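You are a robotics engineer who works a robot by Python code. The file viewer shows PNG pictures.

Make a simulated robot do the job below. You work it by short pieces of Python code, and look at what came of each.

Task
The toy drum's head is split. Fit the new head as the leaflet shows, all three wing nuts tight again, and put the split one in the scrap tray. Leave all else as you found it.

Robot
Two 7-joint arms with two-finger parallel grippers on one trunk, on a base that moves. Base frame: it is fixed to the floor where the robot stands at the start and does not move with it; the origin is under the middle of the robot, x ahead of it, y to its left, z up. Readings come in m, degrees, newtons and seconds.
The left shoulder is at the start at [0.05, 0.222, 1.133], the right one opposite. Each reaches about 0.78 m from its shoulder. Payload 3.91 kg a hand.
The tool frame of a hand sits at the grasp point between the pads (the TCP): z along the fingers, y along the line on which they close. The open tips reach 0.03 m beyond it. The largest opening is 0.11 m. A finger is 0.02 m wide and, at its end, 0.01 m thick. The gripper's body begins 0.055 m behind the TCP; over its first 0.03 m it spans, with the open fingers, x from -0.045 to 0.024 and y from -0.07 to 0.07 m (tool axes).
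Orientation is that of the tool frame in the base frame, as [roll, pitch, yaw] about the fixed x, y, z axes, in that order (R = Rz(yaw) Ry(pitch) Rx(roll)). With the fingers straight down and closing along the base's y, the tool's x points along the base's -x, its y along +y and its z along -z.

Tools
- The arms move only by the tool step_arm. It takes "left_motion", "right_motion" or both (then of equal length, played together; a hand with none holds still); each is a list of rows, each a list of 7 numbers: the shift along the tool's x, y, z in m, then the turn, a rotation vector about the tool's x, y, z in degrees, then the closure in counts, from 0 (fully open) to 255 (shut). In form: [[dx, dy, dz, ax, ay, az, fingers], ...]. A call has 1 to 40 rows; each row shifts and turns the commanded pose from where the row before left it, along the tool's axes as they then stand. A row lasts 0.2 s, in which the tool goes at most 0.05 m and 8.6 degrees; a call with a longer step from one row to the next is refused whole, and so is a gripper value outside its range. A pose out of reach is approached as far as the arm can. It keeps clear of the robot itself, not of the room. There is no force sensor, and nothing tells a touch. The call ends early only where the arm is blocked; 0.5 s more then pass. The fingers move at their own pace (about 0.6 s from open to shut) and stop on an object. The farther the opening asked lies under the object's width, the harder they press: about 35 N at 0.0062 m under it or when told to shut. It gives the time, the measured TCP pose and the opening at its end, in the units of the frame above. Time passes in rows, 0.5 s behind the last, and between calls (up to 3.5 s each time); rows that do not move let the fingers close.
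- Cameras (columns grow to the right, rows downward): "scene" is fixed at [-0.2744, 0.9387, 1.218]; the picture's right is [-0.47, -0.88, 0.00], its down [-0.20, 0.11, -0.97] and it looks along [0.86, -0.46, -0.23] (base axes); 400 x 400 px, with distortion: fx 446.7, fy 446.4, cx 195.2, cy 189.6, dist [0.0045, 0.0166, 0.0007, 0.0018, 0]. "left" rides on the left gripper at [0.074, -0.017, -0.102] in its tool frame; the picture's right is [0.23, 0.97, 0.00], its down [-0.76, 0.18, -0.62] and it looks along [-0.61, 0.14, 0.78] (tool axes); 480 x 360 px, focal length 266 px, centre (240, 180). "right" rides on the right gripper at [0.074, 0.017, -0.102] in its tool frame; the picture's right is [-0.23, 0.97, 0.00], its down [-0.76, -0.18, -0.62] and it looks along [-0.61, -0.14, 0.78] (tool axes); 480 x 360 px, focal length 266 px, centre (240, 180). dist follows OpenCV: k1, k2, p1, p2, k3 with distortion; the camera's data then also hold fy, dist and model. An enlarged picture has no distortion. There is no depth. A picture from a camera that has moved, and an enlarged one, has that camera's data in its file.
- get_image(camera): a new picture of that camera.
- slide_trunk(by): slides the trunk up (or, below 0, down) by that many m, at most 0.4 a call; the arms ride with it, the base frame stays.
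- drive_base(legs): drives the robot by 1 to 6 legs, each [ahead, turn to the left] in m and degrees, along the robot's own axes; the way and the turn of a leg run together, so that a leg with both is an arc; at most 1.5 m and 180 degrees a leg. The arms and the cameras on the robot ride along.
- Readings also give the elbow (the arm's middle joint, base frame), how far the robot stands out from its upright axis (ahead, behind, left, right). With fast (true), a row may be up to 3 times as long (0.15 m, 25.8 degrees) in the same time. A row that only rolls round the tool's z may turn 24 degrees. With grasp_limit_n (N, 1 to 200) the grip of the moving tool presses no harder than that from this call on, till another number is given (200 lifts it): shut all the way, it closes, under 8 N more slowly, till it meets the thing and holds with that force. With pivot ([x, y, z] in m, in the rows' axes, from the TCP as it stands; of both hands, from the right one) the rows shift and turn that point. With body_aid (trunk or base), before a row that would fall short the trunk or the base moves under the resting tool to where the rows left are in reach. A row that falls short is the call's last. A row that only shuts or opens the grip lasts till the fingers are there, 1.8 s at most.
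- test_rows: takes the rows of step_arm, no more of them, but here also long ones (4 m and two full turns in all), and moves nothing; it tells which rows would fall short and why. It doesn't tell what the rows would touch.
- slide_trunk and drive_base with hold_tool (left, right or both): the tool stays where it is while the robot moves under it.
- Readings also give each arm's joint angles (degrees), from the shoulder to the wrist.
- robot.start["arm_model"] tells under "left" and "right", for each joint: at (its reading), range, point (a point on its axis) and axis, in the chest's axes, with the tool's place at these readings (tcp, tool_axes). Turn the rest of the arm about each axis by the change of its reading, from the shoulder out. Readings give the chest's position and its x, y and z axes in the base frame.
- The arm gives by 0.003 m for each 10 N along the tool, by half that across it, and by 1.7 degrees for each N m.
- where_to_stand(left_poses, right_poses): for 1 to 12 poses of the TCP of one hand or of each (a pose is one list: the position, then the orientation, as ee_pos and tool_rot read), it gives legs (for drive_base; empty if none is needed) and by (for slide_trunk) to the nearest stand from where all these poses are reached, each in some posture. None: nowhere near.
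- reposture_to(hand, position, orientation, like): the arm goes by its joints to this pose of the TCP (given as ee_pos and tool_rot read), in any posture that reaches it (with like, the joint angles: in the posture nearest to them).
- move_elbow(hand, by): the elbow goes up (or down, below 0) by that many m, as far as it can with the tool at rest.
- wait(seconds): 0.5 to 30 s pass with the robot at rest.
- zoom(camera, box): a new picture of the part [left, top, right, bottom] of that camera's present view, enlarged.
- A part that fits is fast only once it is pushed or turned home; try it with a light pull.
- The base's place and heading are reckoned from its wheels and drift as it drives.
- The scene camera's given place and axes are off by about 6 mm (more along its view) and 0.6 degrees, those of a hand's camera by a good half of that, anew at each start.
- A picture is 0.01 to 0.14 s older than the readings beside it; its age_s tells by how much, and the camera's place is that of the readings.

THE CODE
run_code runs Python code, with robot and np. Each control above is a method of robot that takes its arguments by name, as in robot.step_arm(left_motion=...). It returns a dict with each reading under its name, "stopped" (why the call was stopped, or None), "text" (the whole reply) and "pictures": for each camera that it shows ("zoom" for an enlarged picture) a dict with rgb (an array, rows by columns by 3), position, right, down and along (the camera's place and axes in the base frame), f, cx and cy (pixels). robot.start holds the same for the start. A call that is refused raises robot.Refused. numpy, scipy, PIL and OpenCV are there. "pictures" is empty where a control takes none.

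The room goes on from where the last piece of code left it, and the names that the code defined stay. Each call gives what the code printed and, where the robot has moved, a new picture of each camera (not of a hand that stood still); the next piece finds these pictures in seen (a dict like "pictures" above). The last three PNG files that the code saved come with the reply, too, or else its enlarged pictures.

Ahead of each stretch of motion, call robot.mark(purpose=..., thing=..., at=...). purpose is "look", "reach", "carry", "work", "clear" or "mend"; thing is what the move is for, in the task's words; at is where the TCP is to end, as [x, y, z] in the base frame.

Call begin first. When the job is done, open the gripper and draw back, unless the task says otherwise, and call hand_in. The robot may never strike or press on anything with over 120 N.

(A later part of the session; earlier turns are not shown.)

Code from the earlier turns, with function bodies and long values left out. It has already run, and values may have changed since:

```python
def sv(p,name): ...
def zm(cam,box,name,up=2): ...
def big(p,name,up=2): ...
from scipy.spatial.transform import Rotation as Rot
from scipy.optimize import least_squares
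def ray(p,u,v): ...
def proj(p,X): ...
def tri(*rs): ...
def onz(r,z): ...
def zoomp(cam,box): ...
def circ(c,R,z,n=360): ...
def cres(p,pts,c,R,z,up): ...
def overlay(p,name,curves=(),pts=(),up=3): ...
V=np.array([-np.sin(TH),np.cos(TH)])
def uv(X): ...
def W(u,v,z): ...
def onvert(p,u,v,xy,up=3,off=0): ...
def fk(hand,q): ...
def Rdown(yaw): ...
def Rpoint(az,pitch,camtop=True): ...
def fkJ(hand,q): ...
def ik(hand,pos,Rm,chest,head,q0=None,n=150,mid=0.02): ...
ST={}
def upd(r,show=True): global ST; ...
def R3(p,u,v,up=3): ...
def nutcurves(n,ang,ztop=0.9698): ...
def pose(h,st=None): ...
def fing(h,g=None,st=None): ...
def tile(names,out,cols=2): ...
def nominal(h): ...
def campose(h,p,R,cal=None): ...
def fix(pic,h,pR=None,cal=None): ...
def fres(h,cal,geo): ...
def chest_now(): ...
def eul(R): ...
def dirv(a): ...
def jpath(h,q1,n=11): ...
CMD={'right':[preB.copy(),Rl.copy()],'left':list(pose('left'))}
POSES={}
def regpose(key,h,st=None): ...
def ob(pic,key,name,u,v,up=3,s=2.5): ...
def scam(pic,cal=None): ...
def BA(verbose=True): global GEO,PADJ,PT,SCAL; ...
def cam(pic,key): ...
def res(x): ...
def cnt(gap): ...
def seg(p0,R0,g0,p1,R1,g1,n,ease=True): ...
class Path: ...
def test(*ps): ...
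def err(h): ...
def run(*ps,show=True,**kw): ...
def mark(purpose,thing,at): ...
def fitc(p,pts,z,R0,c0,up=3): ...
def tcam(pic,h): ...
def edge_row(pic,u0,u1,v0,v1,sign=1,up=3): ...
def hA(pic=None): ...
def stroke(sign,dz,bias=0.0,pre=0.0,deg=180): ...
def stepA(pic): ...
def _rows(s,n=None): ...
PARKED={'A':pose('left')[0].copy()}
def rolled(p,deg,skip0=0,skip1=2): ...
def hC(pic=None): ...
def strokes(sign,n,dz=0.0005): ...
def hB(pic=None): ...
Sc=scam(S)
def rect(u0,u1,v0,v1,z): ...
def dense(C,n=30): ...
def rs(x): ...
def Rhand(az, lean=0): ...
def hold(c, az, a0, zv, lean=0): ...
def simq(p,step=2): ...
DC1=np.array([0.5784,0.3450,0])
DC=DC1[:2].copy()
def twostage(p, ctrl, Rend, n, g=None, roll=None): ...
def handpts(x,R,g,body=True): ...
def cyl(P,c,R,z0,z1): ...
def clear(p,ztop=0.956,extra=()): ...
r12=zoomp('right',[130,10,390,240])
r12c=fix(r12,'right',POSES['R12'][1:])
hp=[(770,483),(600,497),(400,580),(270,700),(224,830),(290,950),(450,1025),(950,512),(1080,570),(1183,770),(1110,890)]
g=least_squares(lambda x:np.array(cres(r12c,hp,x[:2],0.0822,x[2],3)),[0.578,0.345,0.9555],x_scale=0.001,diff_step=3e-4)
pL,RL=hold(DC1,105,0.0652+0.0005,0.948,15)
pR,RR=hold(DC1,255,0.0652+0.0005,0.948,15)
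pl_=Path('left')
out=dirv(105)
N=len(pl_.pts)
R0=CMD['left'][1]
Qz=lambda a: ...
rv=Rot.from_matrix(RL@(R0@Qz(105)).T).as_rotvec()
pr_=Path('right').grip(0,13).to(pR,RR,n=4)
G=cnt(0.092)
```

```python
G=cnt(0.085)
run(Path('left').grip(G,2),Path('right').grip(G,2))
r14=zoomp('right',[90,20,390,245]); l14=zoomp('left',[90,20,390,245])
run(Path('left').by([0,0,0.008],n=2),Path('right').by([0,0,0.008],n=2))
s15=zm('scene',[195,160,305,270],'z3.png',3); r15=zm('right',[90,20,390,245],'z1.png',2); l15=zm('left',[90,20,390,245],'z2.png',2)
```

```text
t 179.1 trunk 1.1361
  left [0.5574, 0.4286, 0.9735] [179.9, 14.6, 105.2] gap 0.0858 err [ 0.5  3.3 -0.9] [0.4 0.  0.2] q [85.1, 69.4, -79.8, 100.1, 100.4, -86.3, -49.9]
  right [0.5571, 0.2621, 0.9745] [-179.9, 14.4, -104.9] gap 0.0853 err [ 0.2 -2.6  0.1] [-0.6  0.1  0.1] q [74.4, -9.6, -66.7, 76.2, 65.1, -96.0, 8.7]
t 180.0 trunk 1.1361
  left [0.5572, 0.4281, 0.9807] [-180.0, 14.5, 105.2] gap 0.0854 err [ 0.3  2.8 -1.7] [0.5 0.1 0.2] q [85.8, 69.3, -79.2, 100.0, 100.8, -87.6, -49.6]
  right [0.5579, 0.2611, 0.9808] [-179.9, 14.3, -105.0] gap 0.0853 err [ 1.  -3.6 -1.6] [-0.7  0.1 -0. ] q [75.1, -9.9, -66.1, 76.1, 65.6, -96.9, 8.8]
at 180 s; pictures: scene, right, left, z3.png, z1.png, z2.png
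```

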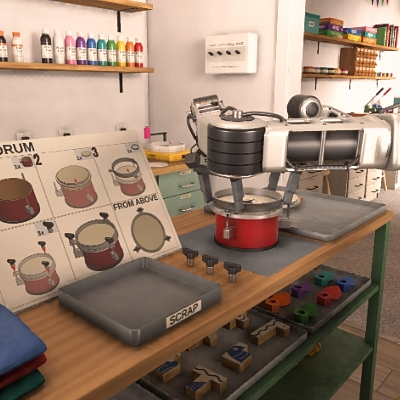

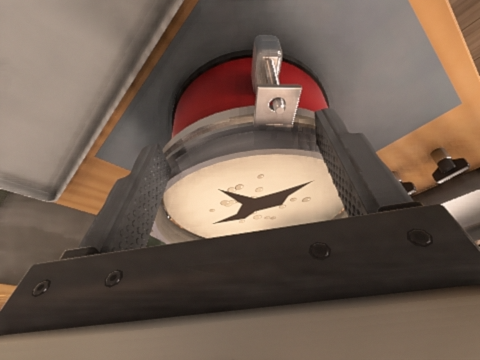

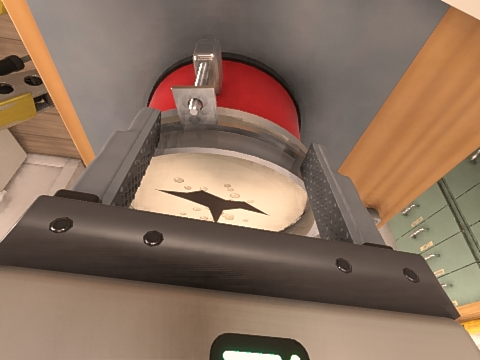

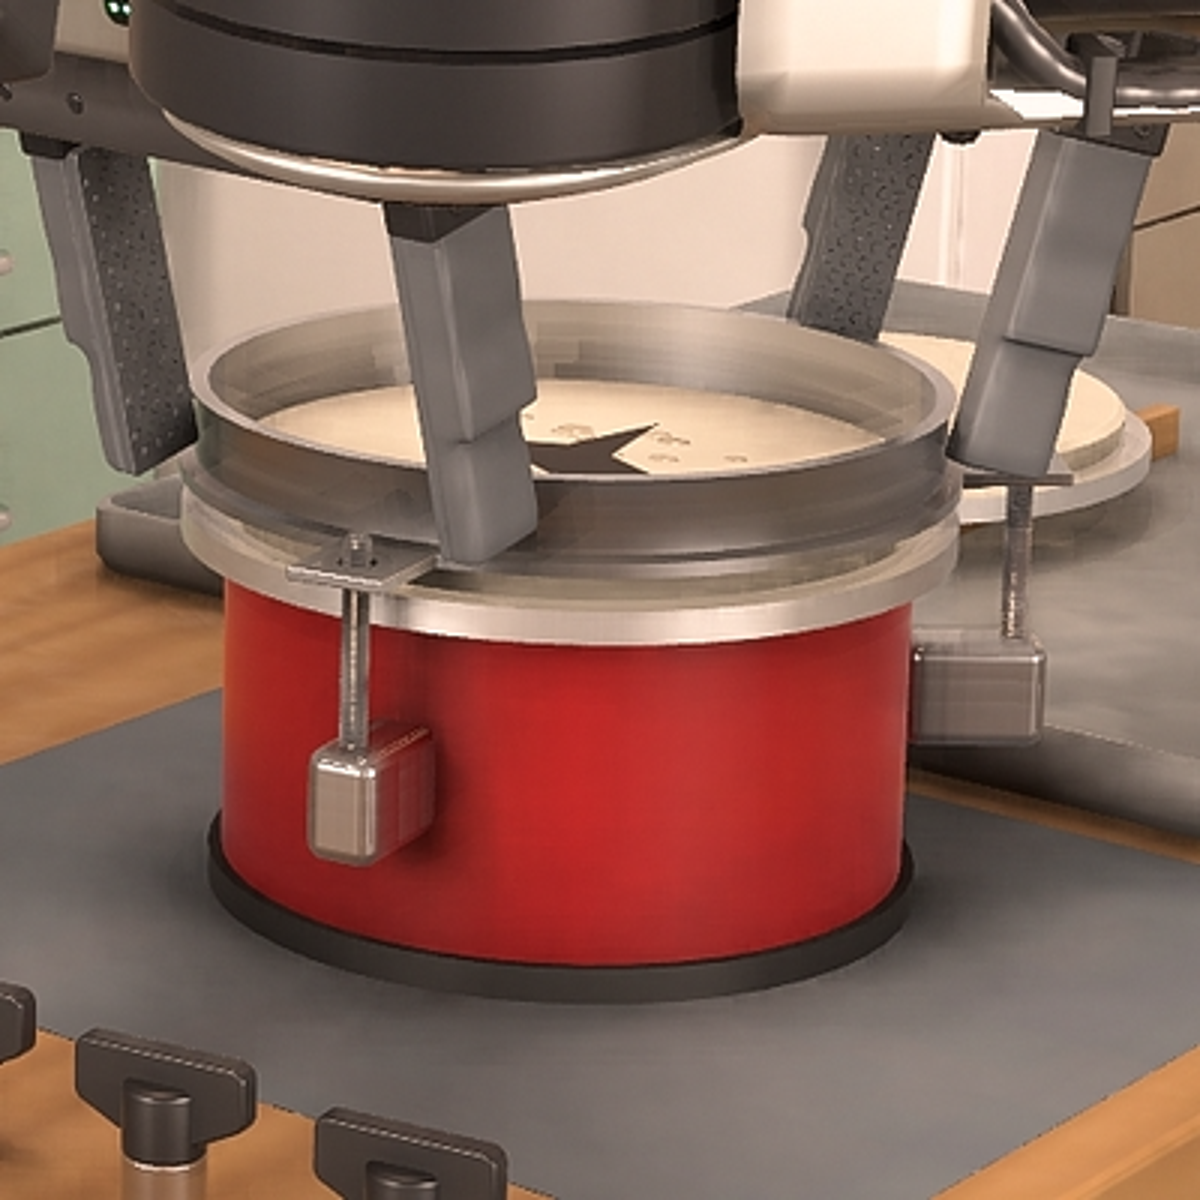

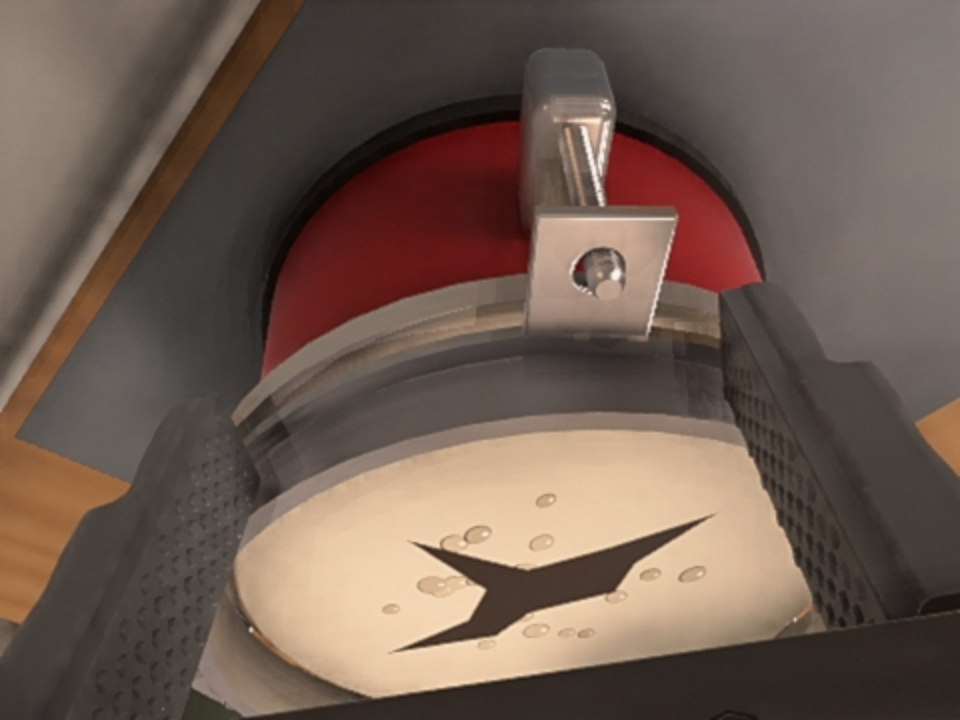

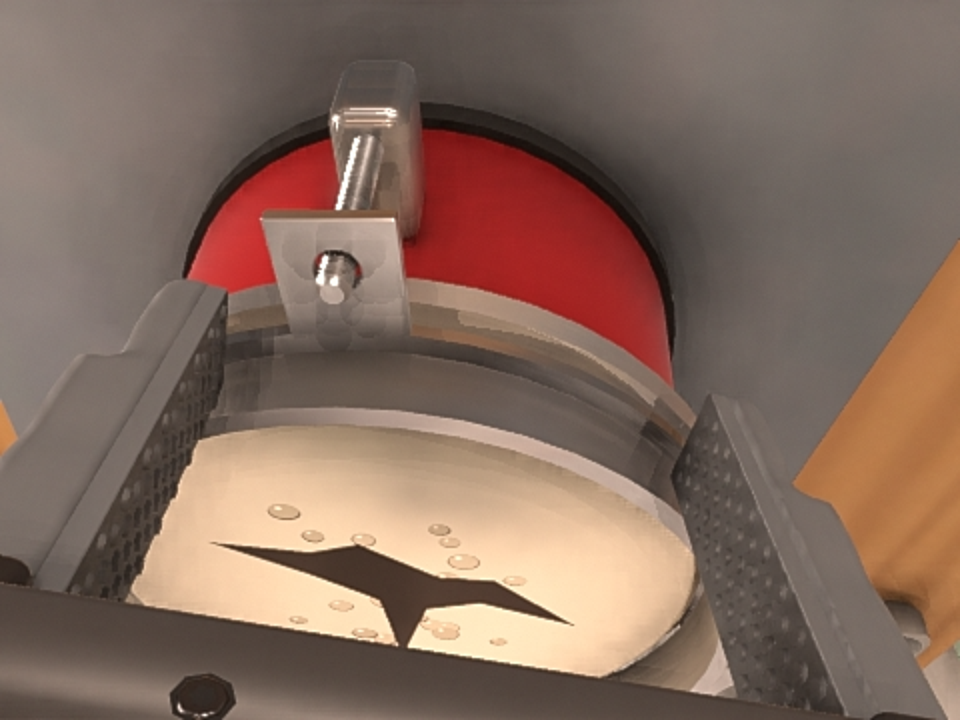

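```python
def both(c0,ctrl,dyaw=0,n=None,v=0.028,skip0=0,skip1=0,tilt=None):
    # rigid motion of both hands; c0 = the part's centre now, ctrl = Bezier control points of that centre
    d=Path('left'); d.p=np.array(c0,float); d.via(ctrl,n=n,v=v); N=len(d.pts); out=[]
    for h in ('left','right'):
        p=Path(h); x0,R0=CMD[h]
        for i,(c,_,_) in enumerate(d.pts):
            f=np.clip((i+1-skip0)/(N-skip0-skip1),0,1); Q=Rot.from_rotvec(np.radians(np.array([0,0,dyaw])+(0 if tilt is None else np.array(tilt)))*f).as_matrix()
            p.pts.append((c+Q@(x0-c0),Q@R0,p.g))
        p.p,p.R=p.pts[-1][:2]; out.append(p)
    return out
c0=DC1+[0,0,0.9356+0.008]
HP=W(-0.064,-0.380,0.8515)
c1=c0+[0,0,0.022]
run(*both(c0,[c1],n=2),show=False)
s16=zm('scene',[195,160,305,270],'z3.png',2)
pl_,pr_=both(c1,[W(-0.03,-0.2,1.0),np.r_[HP[:2],1.0],np.r_[HP[:2],0.93],HP+[0,0,0.022]],20,n=19,skip1=3)
print(clear(pl_,0.947));simq(pl_,6);simq(pr_,6);test(pl_,pr_)
```

```text
[28, 30, 33, 36, 39, 40, 38, 45, 55, 74, 97, 121, 130, 130, 129, 125, 117, 109, 104]
0 [ 87.  67. -76. 101. 102. -91. -45.] 0.0 tip [0.56  0.404 0.978] r 0.062 cam [0.527 0.518 1.091] elb [0.284 0.572 1.134]
6 [ 89.  49. -76. 107.  97. -89. -14.] 0.0 tip [0.577 0.265 0.994] r 0.08 cam [0.529 0.374 1.107] elb [0.366 0.526 1.139]
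12 [ 92.  19. -82.  96.  89. -84.  12.] 0.0 tip [0.599 0.091 0.979] r 0.255 cam [0.537 0.192 1.093] elb [0.457 0.402 1.147]
18 [ 82.   8. -88.  87.  77. -76.  19.] 0.0 tip [0.605 0.028 0.883] r 0.318 cam [0.537 0.125 0.997] elb [0.47  0.344 1.096]
0 [ 80.  -7. -67.  78.  72. -96.   9.] 0.0 tip [0.563 0.259 0.978] r 0.088 cam [0.535 0.144 1.091] elb [ 0.51  -0.066  1.094]
6 [ 89.  21. -75.  94.  91. -89.  -5.] 0.0 tip [0.599 0.122 0.994] r 0.224 cam [0.586 0.004 1.107] elb [ 0.519 -0.205  1.135]
12 [ 87.  46. -76.  96.  98. -90. -35.] 0.0 tip [ 0.64  -0.049  0.979] r 0.398 cam [ 0.642 -0.167  1.093] elb [ 0.466 -0.327  1.13 ]
18 [ 74.  53. -76.  92.  92. -83. -51.] 0.0 tip [ 0.655 -0.109  0.883] r 0.46 cam [ 0.665 -0.227  0.997] elb [ 0.439 -0.352  1.088]
19 rows: every row is in reach
at 181 s; pictures: scene, right, left, z3.png
```

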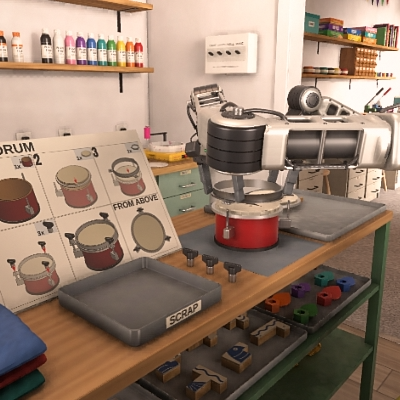

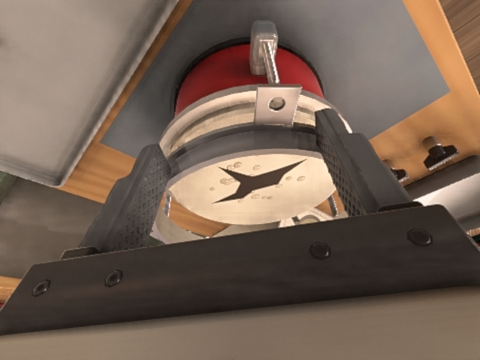

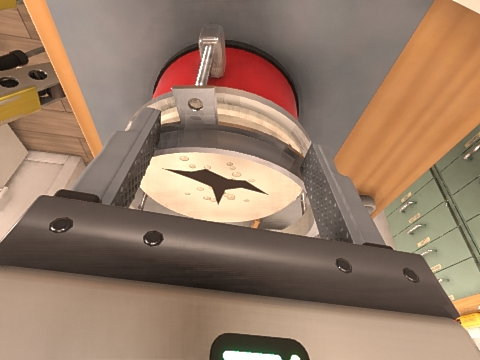

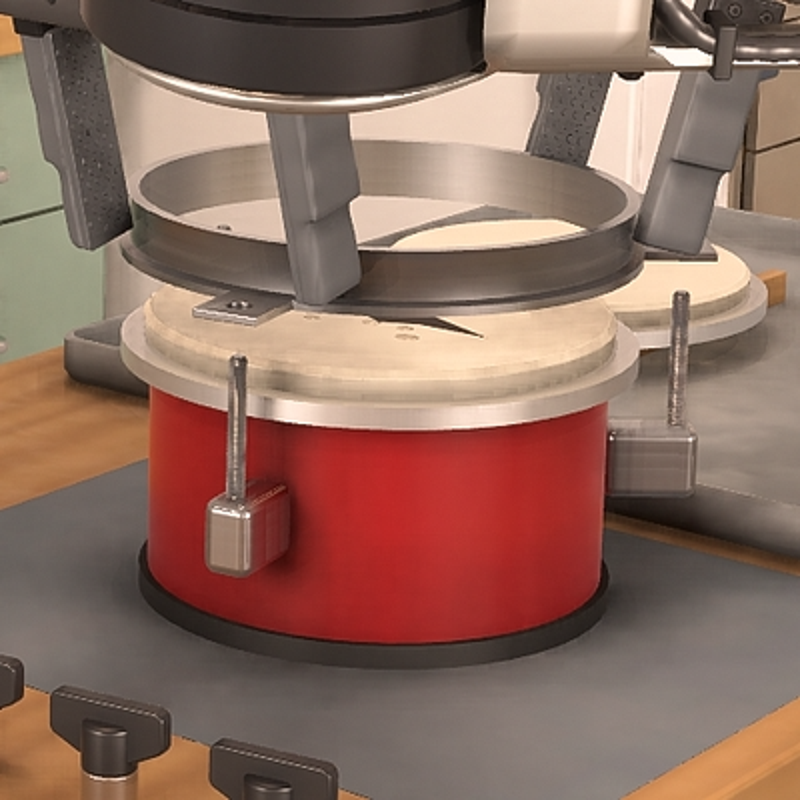

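```python
regpose('R16','right');regpose('L16','left'); r16=zoomp('right',[90,0,390,225]); l16=zoomp('left',[90,0,390,225]); CMD16={h:[CMD[h][0].copy(),CMD[h][1].copy()] for h in CMD}
run(pl_,pr_)
regpose('R17','right');regpose('L17','left'); r17=seen['right']; 
s17=zm('scene',[270,150,390,270],'z3.png',3)
r17=robot.get_image(camera='right')['pictures']['right']; l17=robot.get_image(camera='left')['pictures']['left']; big(r17,'z1.png',3); big(l17,'z2.png',3)
```

```text
t 185.0 trunk 1.1348
  left [0.6002, 0.0361, 0.911] [180.0, 14.7, 125.4] gap 0.0849 err [-0.3  2.  -1.3] [0.2 0.2 0.4] q [86.6, 8.3, -93.3, 87.9, 81.7, -72.4, 20.2]
  right [0.6555, -0.1197, 0.9132] [-180.0, 14.4, -85.3] gap 0.0853 err [ 0.  -2.9  0.9] [-0.6 -0.1 -0.3] q [62.7, 49.0, -57.9, 91.7, 83.8, -91.9, -51.5]
at 185 s; pictures: scene, right, left, z3.png, z1.png, z2.png
```

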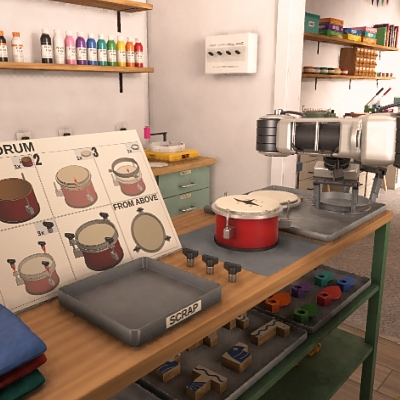

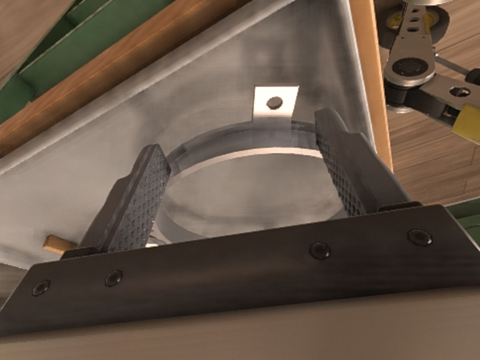

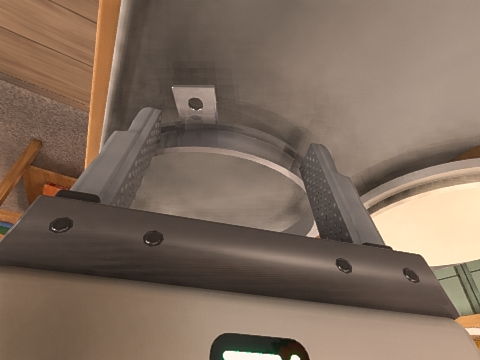

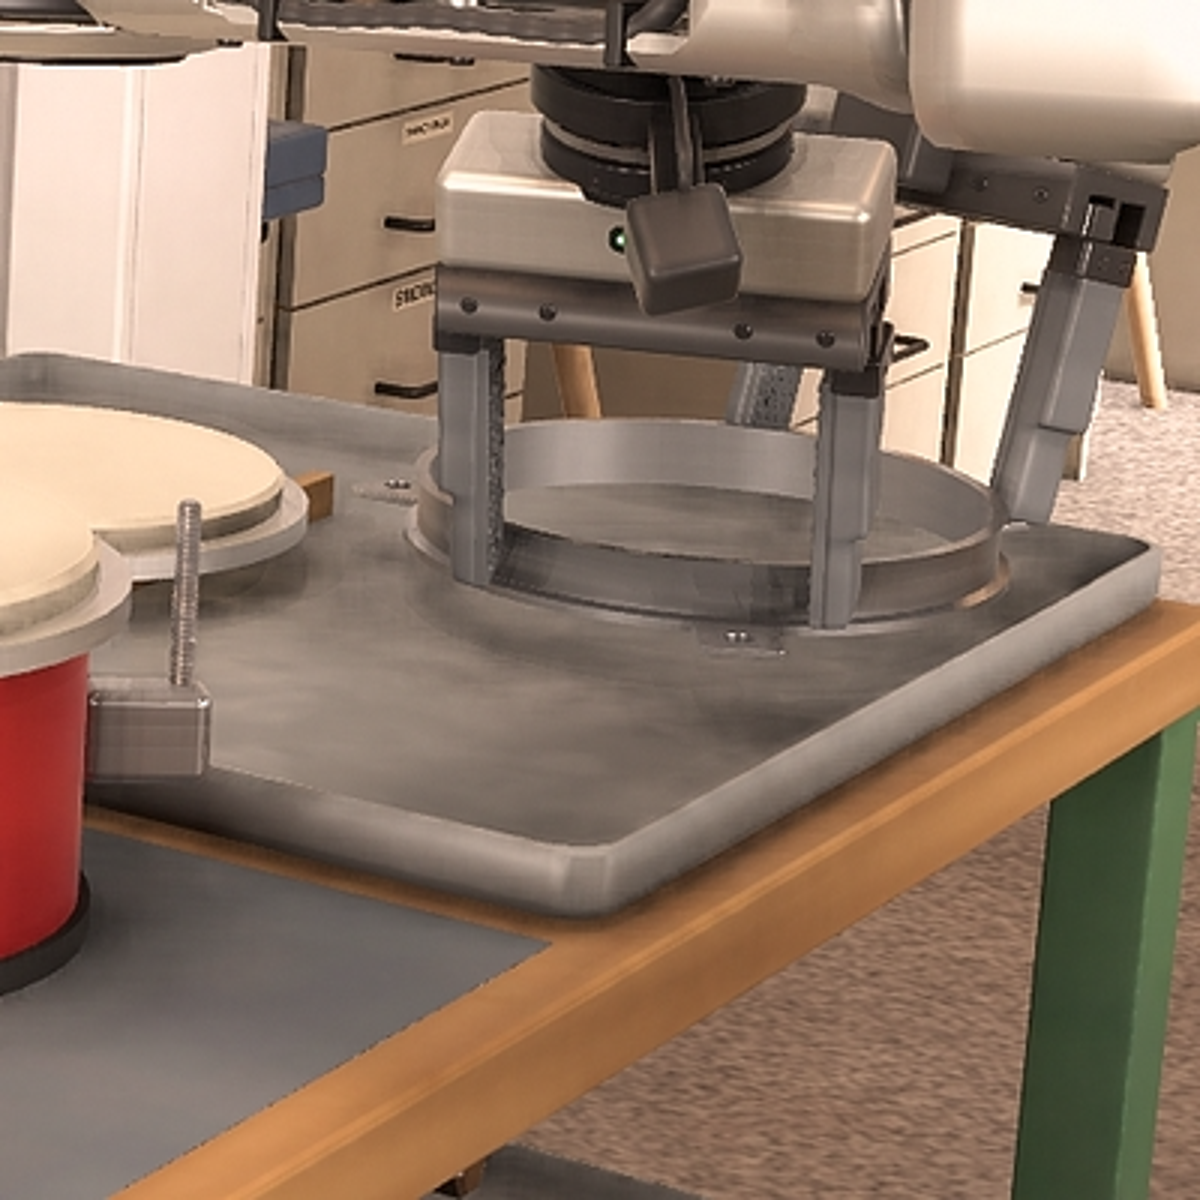

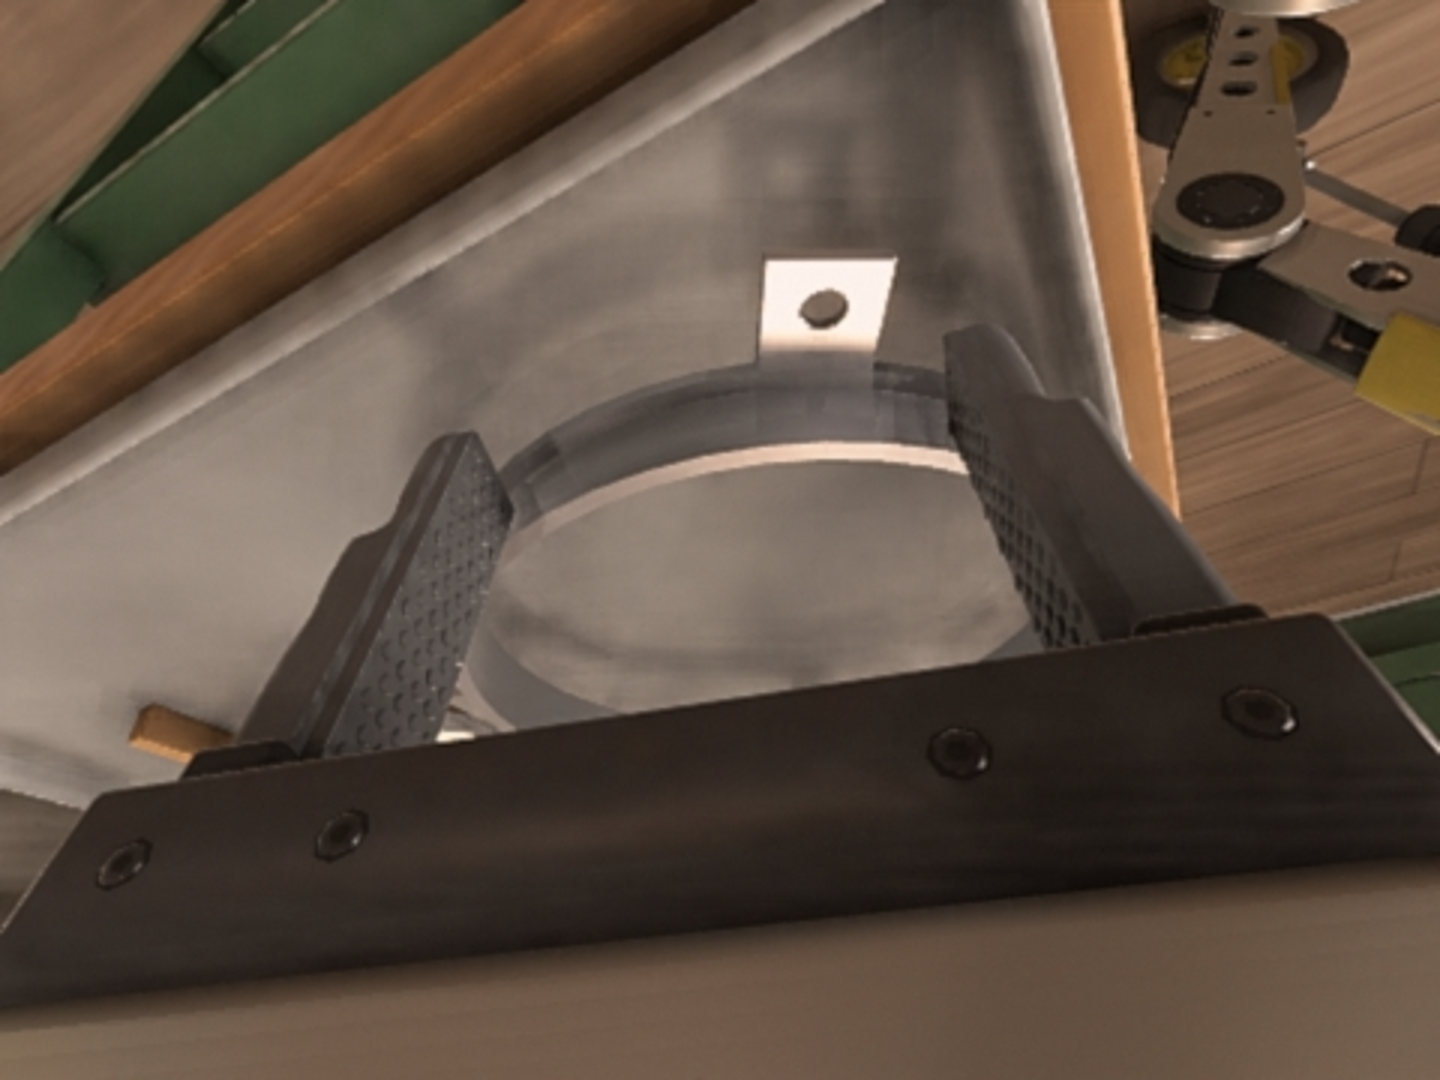

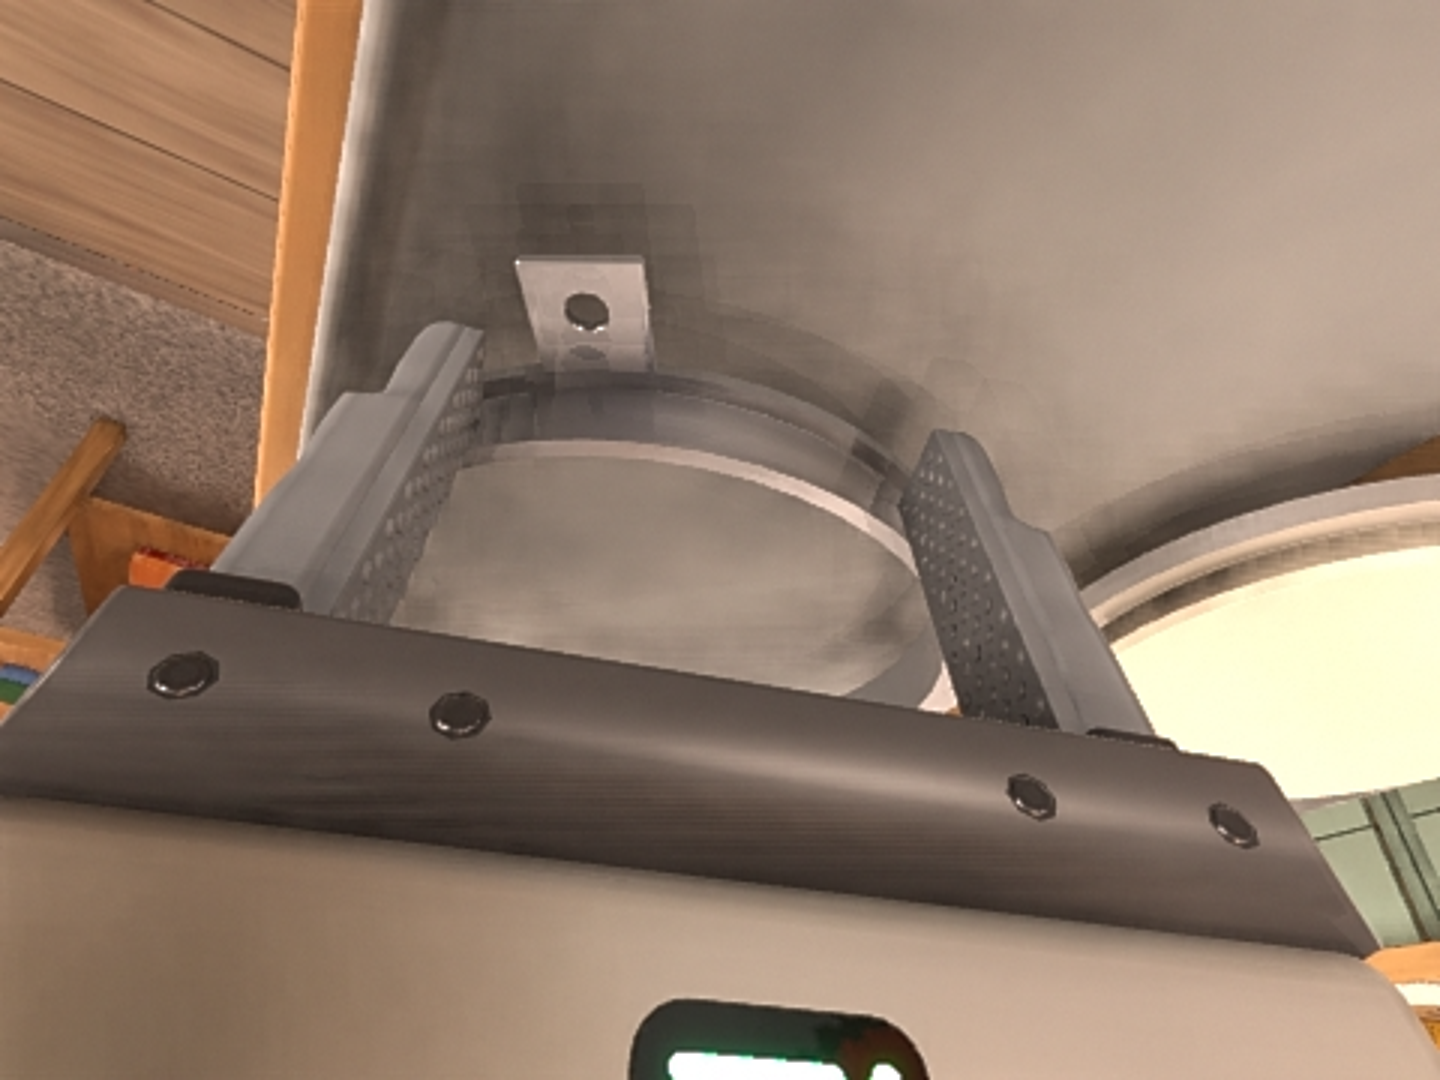

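```python
r17c=fix(r17,'right');l17c=fix(l17,'left')
print('front wall inner',[uv(onz(R3(r17c,*q),0.8655)) for q in [(1030,0),(1075,250),(1115,430)]],[uv(onz(R3(l17c,*q),0.8655)) for q in [(378,0),(345,200),(315,400)]])
print('right wall inner',[uv(onz(R3(r17c,*q),0.8655)) for q in [(885,0),(450,262),(0,525)]])
print('table edge',[uv(onz(R3(r17c,*q),0.8485)) for q in [(1120,0),(1178,500)]])
def torobot(X):
    x,y,h=ST['robot x, y, heading']; return Rot.from_euler('z',-h,degrees=True).apply(np.array(X)-[x,y,0])
rk=zm('right',[370,0,480,130],'z1.png',2)
for nm,q in [('knee axis',(1230,200)),('knee front',(1155,215)),('wheel hub',(1240,60)),('wheel front',(1140,80)),('wheel back',(1348,60)),('knee inner',(1205,320))]:
    o,d=R3(r17c,*q); o2=torobot(o); d2=torobot(o+d)-o2
    print(nm,[(o2+d2*(y-o2[1])/d2[1]).round(3) for y in (-0.28,-0.24,-0.2,-0.15)])
```

```text
front wall inner [array([-0.1546, -0.4897]), array([-0.1543, -0.4447]), array([-0.1554, -0.3909])] [array([-0.1562, -0.2701]), array([-0.156 , -0.3049]), array([-0.1552, -0.3589])]
right wall inner [array([-0.1366, -0.4997]), array([-0.0563, -0.4984]), array([ 0.0824, -0.4979])]
table edge [array([-0.1708, -0.4742]), array([-0.172 , -0.3281])]
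knee axis [array([ 0.417, -0.28 ,  0.919]), array([ 0.386, -0.24 ,  0.866]), array([ 0.355, -0.2  ,  0.813]), array([ 0.315, -0.15 ,  0.747])]
knee front [array([ 0.424, -0.28 ,  0.918]), array([ 0.398, -0.24 ,  0.865]), array([ 0.372, -0.2  ,  0.812]), array([ 0.339, -0.15 ,  0.745])]
wheel hub [array([ 0.406, -0.28 ,  0.894]), array([ 0.366, -0.24 ,  0.822]), array([ 0.326, -0.2  ,  0.751]), array([ 0.277, -0.15 ,  0.662])]
wheel front [array([ 0.417, -0.28 ,  0.892]), array([ 0.385, -0.24 ,  0.82 ]), array([ 0.352, -0.2  ,  0.748]), array([ 0.312, -0.15 ,  0.657])]
wheel back [array([ 0.397, -0.28 ,  0.899]), array([ 0.351, -0.24 ,  0.833]), array([ 0.305, -0.2  ,  0.766]), array([ 0.247, -0.15 ,  0.682])]
knee inner [array([ 0.426, -0.28 ,  0.935]), array([ 0.401, -0.24 ,  0.893]), array([ 0.376, -0.2  ,  0.852]), array([ 0.345, -0.15 ,  0.8  ])]
at 185 s; pictures: z1.png
```

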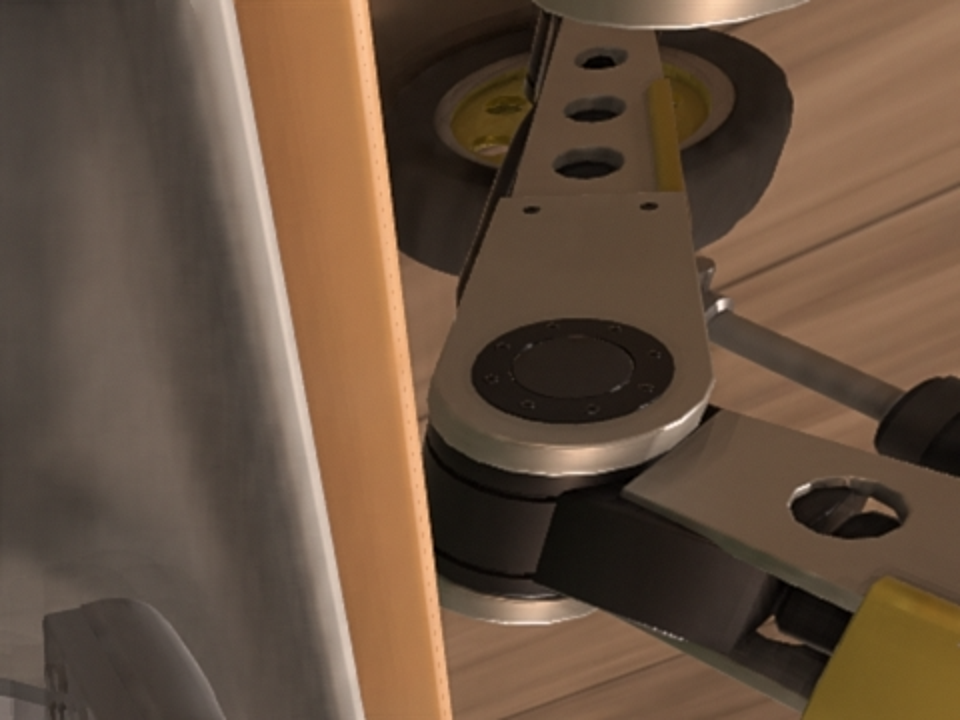

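```python
c2=HP+[0,0,0.022]
run(*both(c2,[HP+[0,0,-0.002]],n=4))
s18=zm('scene',[305,165,385,245],'z3.png',3); r18=zm('right',[90,20,390,245],'z1.png',2); l18=zm('left',[90,20,390,245],'z2.png',2)
```

```text
t 186.3 trunk 1.1356
  left [0.6004, 0.037, 0.8894] [179.7, 14.7, 125.0] gap 0.0852 err [-0.1  2.9  1.1] [ 0.4 -0.1  0.1] q [84.2, 8.1, -94.7, 87.1, 79.2, -70.4, 20.0]
  right [0.6559, -0.1211, 0.8912] [-179.7, 14.3, -85.2] gap 0.0853 err [ 0.4 -4.3  2.9] [-0.7 -0.3 -0.3] q [60.4, 48.7, -58.6, 90.8, 82.3, -89.2, -52.9]
at 186 s; pictures: scene, right, left, z3.png, z1.png, z2.png
```

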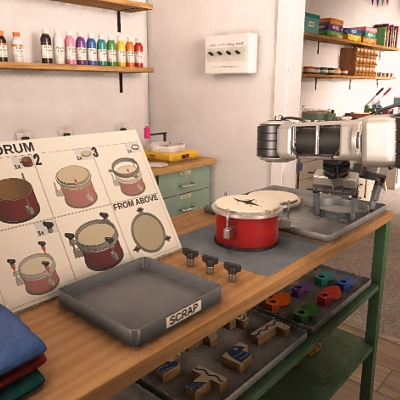

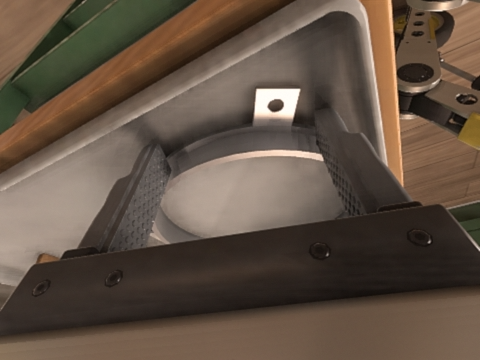

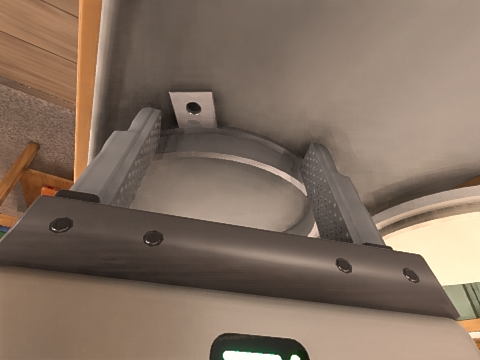

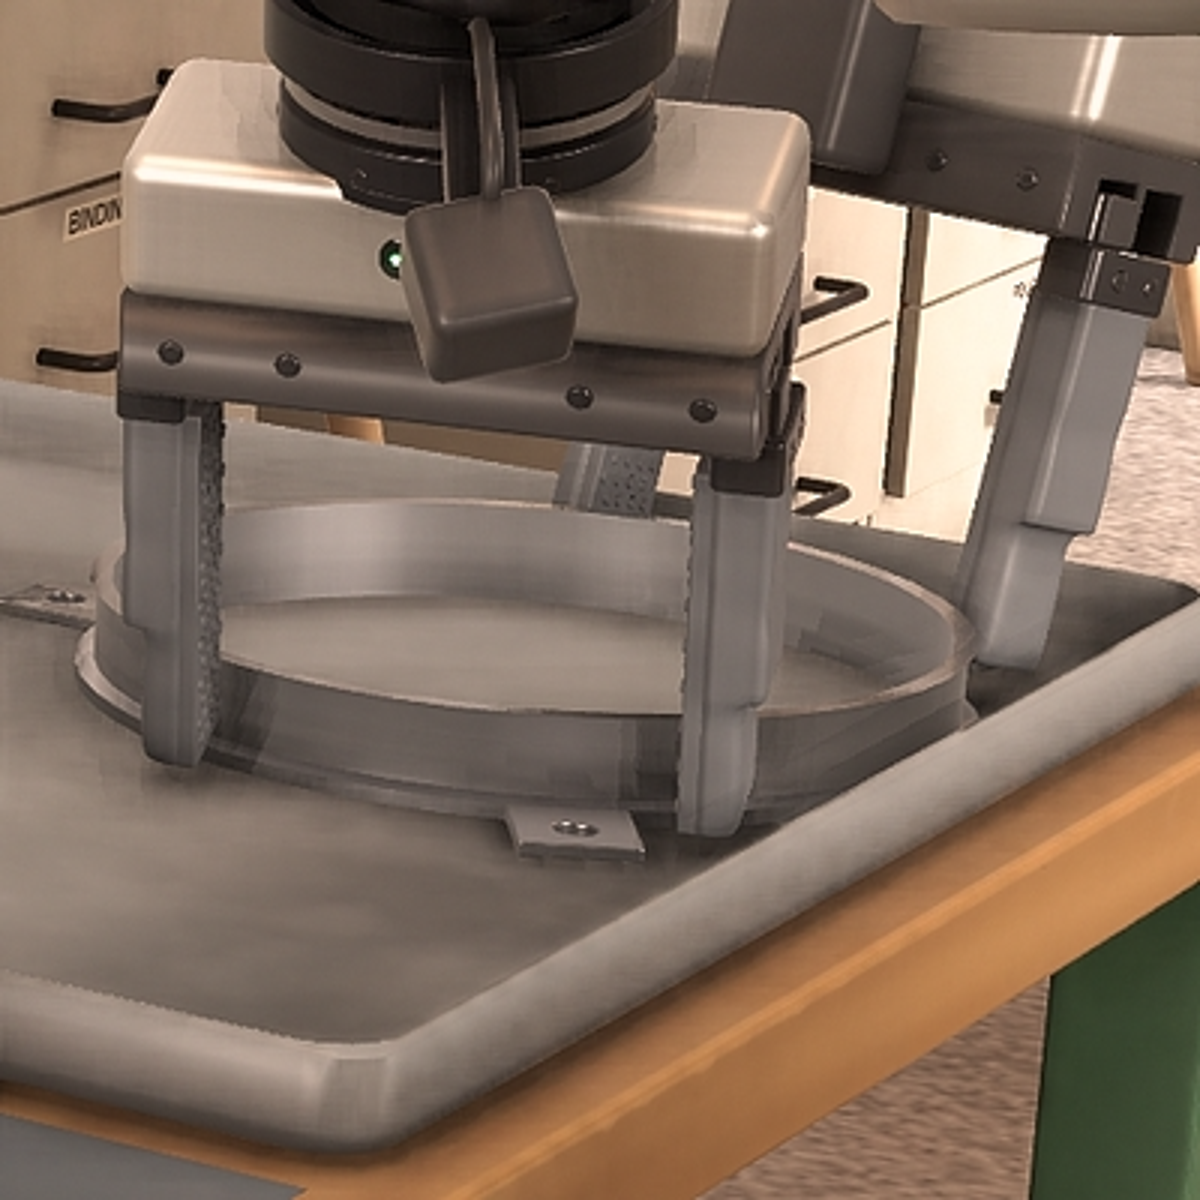

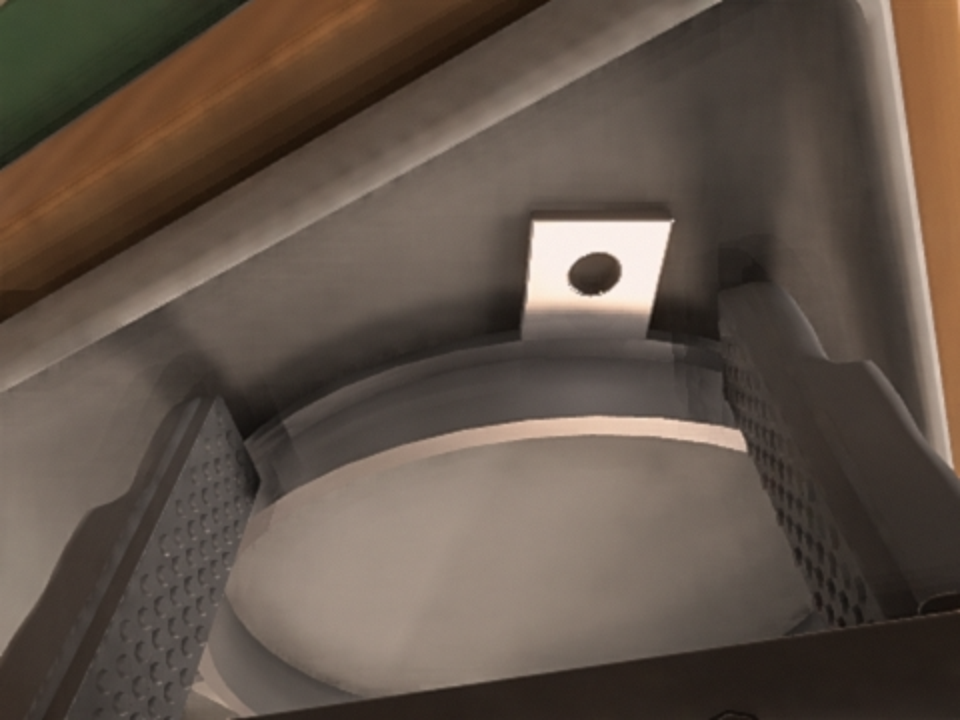

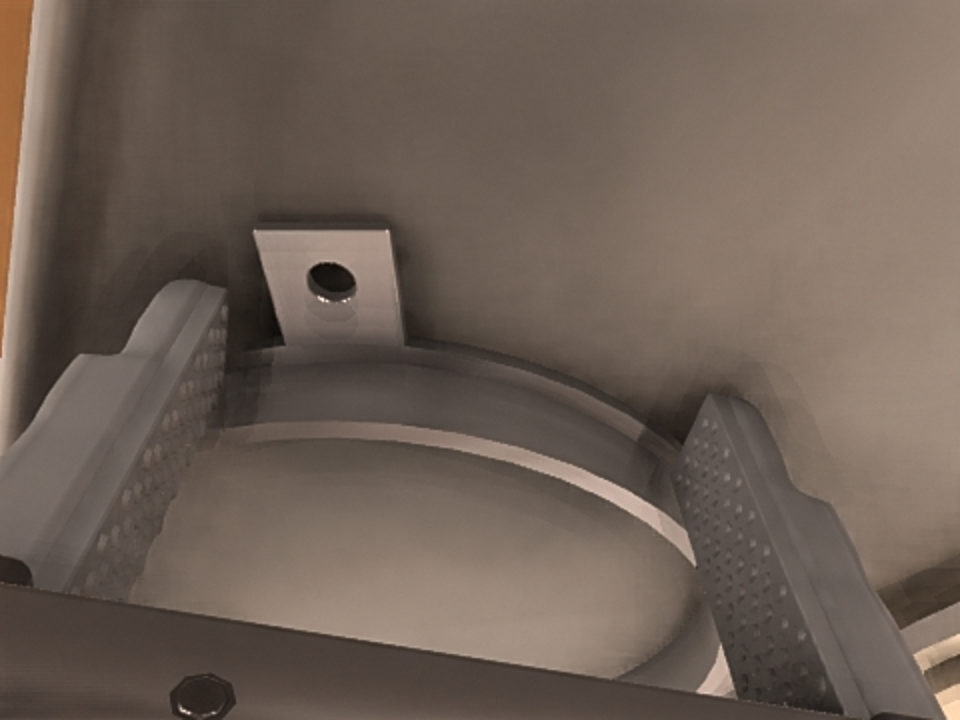

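```python
HOOP_CMD={h:[CMD[h][0].copy(),CMD[h][1].copy()] for h in CMD}
mark('clear','hoop',CMD['left'][0]+[0,0,0.13])
G=cnt(0.101)
pl_=Path('left').grip(G); pl_.via([pl_.p+0.003*dirv(125)+[0,0,0.02],pl_.p+0.005*dirv(125)+[0,0,0.135]],g=cnt(0.104),n=6)
pr_=Path('right').grip(G); pr_.via([pr_.p+0.003*dirv(275)+[0,0,0.02],pr_.p+0.005*dirv(275)+[0,0,0.135]],g=cnt(0.104),n=6)
run(pl_,pr_)
regpose('R19','right');regpose('L19','left')
r19=robot.get_image(camera='right')['pictures']['right']; l19=robot.get_image(camera='left')['pictures']['left']; l19z=zoomp('left',[270,60,480,240]);r19z=zoomp('right',[20,90,240,255]); big(r19,'z1.png',3); big(l19z,'z2.png',3)
def onv(r,v):
    o,d=r; t=(v-(o[:2]-DC)@V)/(d[:2]@V); X=o+t*d; return np.r_[uv(X),X[2]]
b=onz(R3(Sc,548,746),0.852);print('leaflet foot',uv(b)); print('top',onv(R3(Sc,405,390),uv(b)[1]))
b=onz(R3(Sc,135,1142),0.852);print('cloth',uv(b),onvert(Sc,138,1045,b)[2],uv(onz(R3(Sc,0,912),0.905)))
```

```text
t 188.6 trunk 1.1334
  left [0.597, 0.0378, 1.0236] [-179.9, 15.2, 125.0] gap 0.1034 err [-0.7 -0.4  0.3] [-0.2 -0.  -0. ] q [96.9, 8.7, -84.5, 87.9, 91.7, -82.3, 19.2]
  right [0.6555, -0.1215, 1.0243] [-179.9, 15.0, -85.0] gap 0.1032 err [-0.4  0.3  1. ] [ 0.  -0.1 -0. ] q [75.5, 47.6, -54.3, 90.2, 91.5, -104.8, -47.9]
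leaflet foot [0.0718 0.1461]
top [0.2269 0.1461 1.1126]
cloth [-0.1242  0.6041] 0.8961704691379951 [0.0128 0.5926]
at 189 s; pictures: scene, right, left, z1.png, z2.png
```

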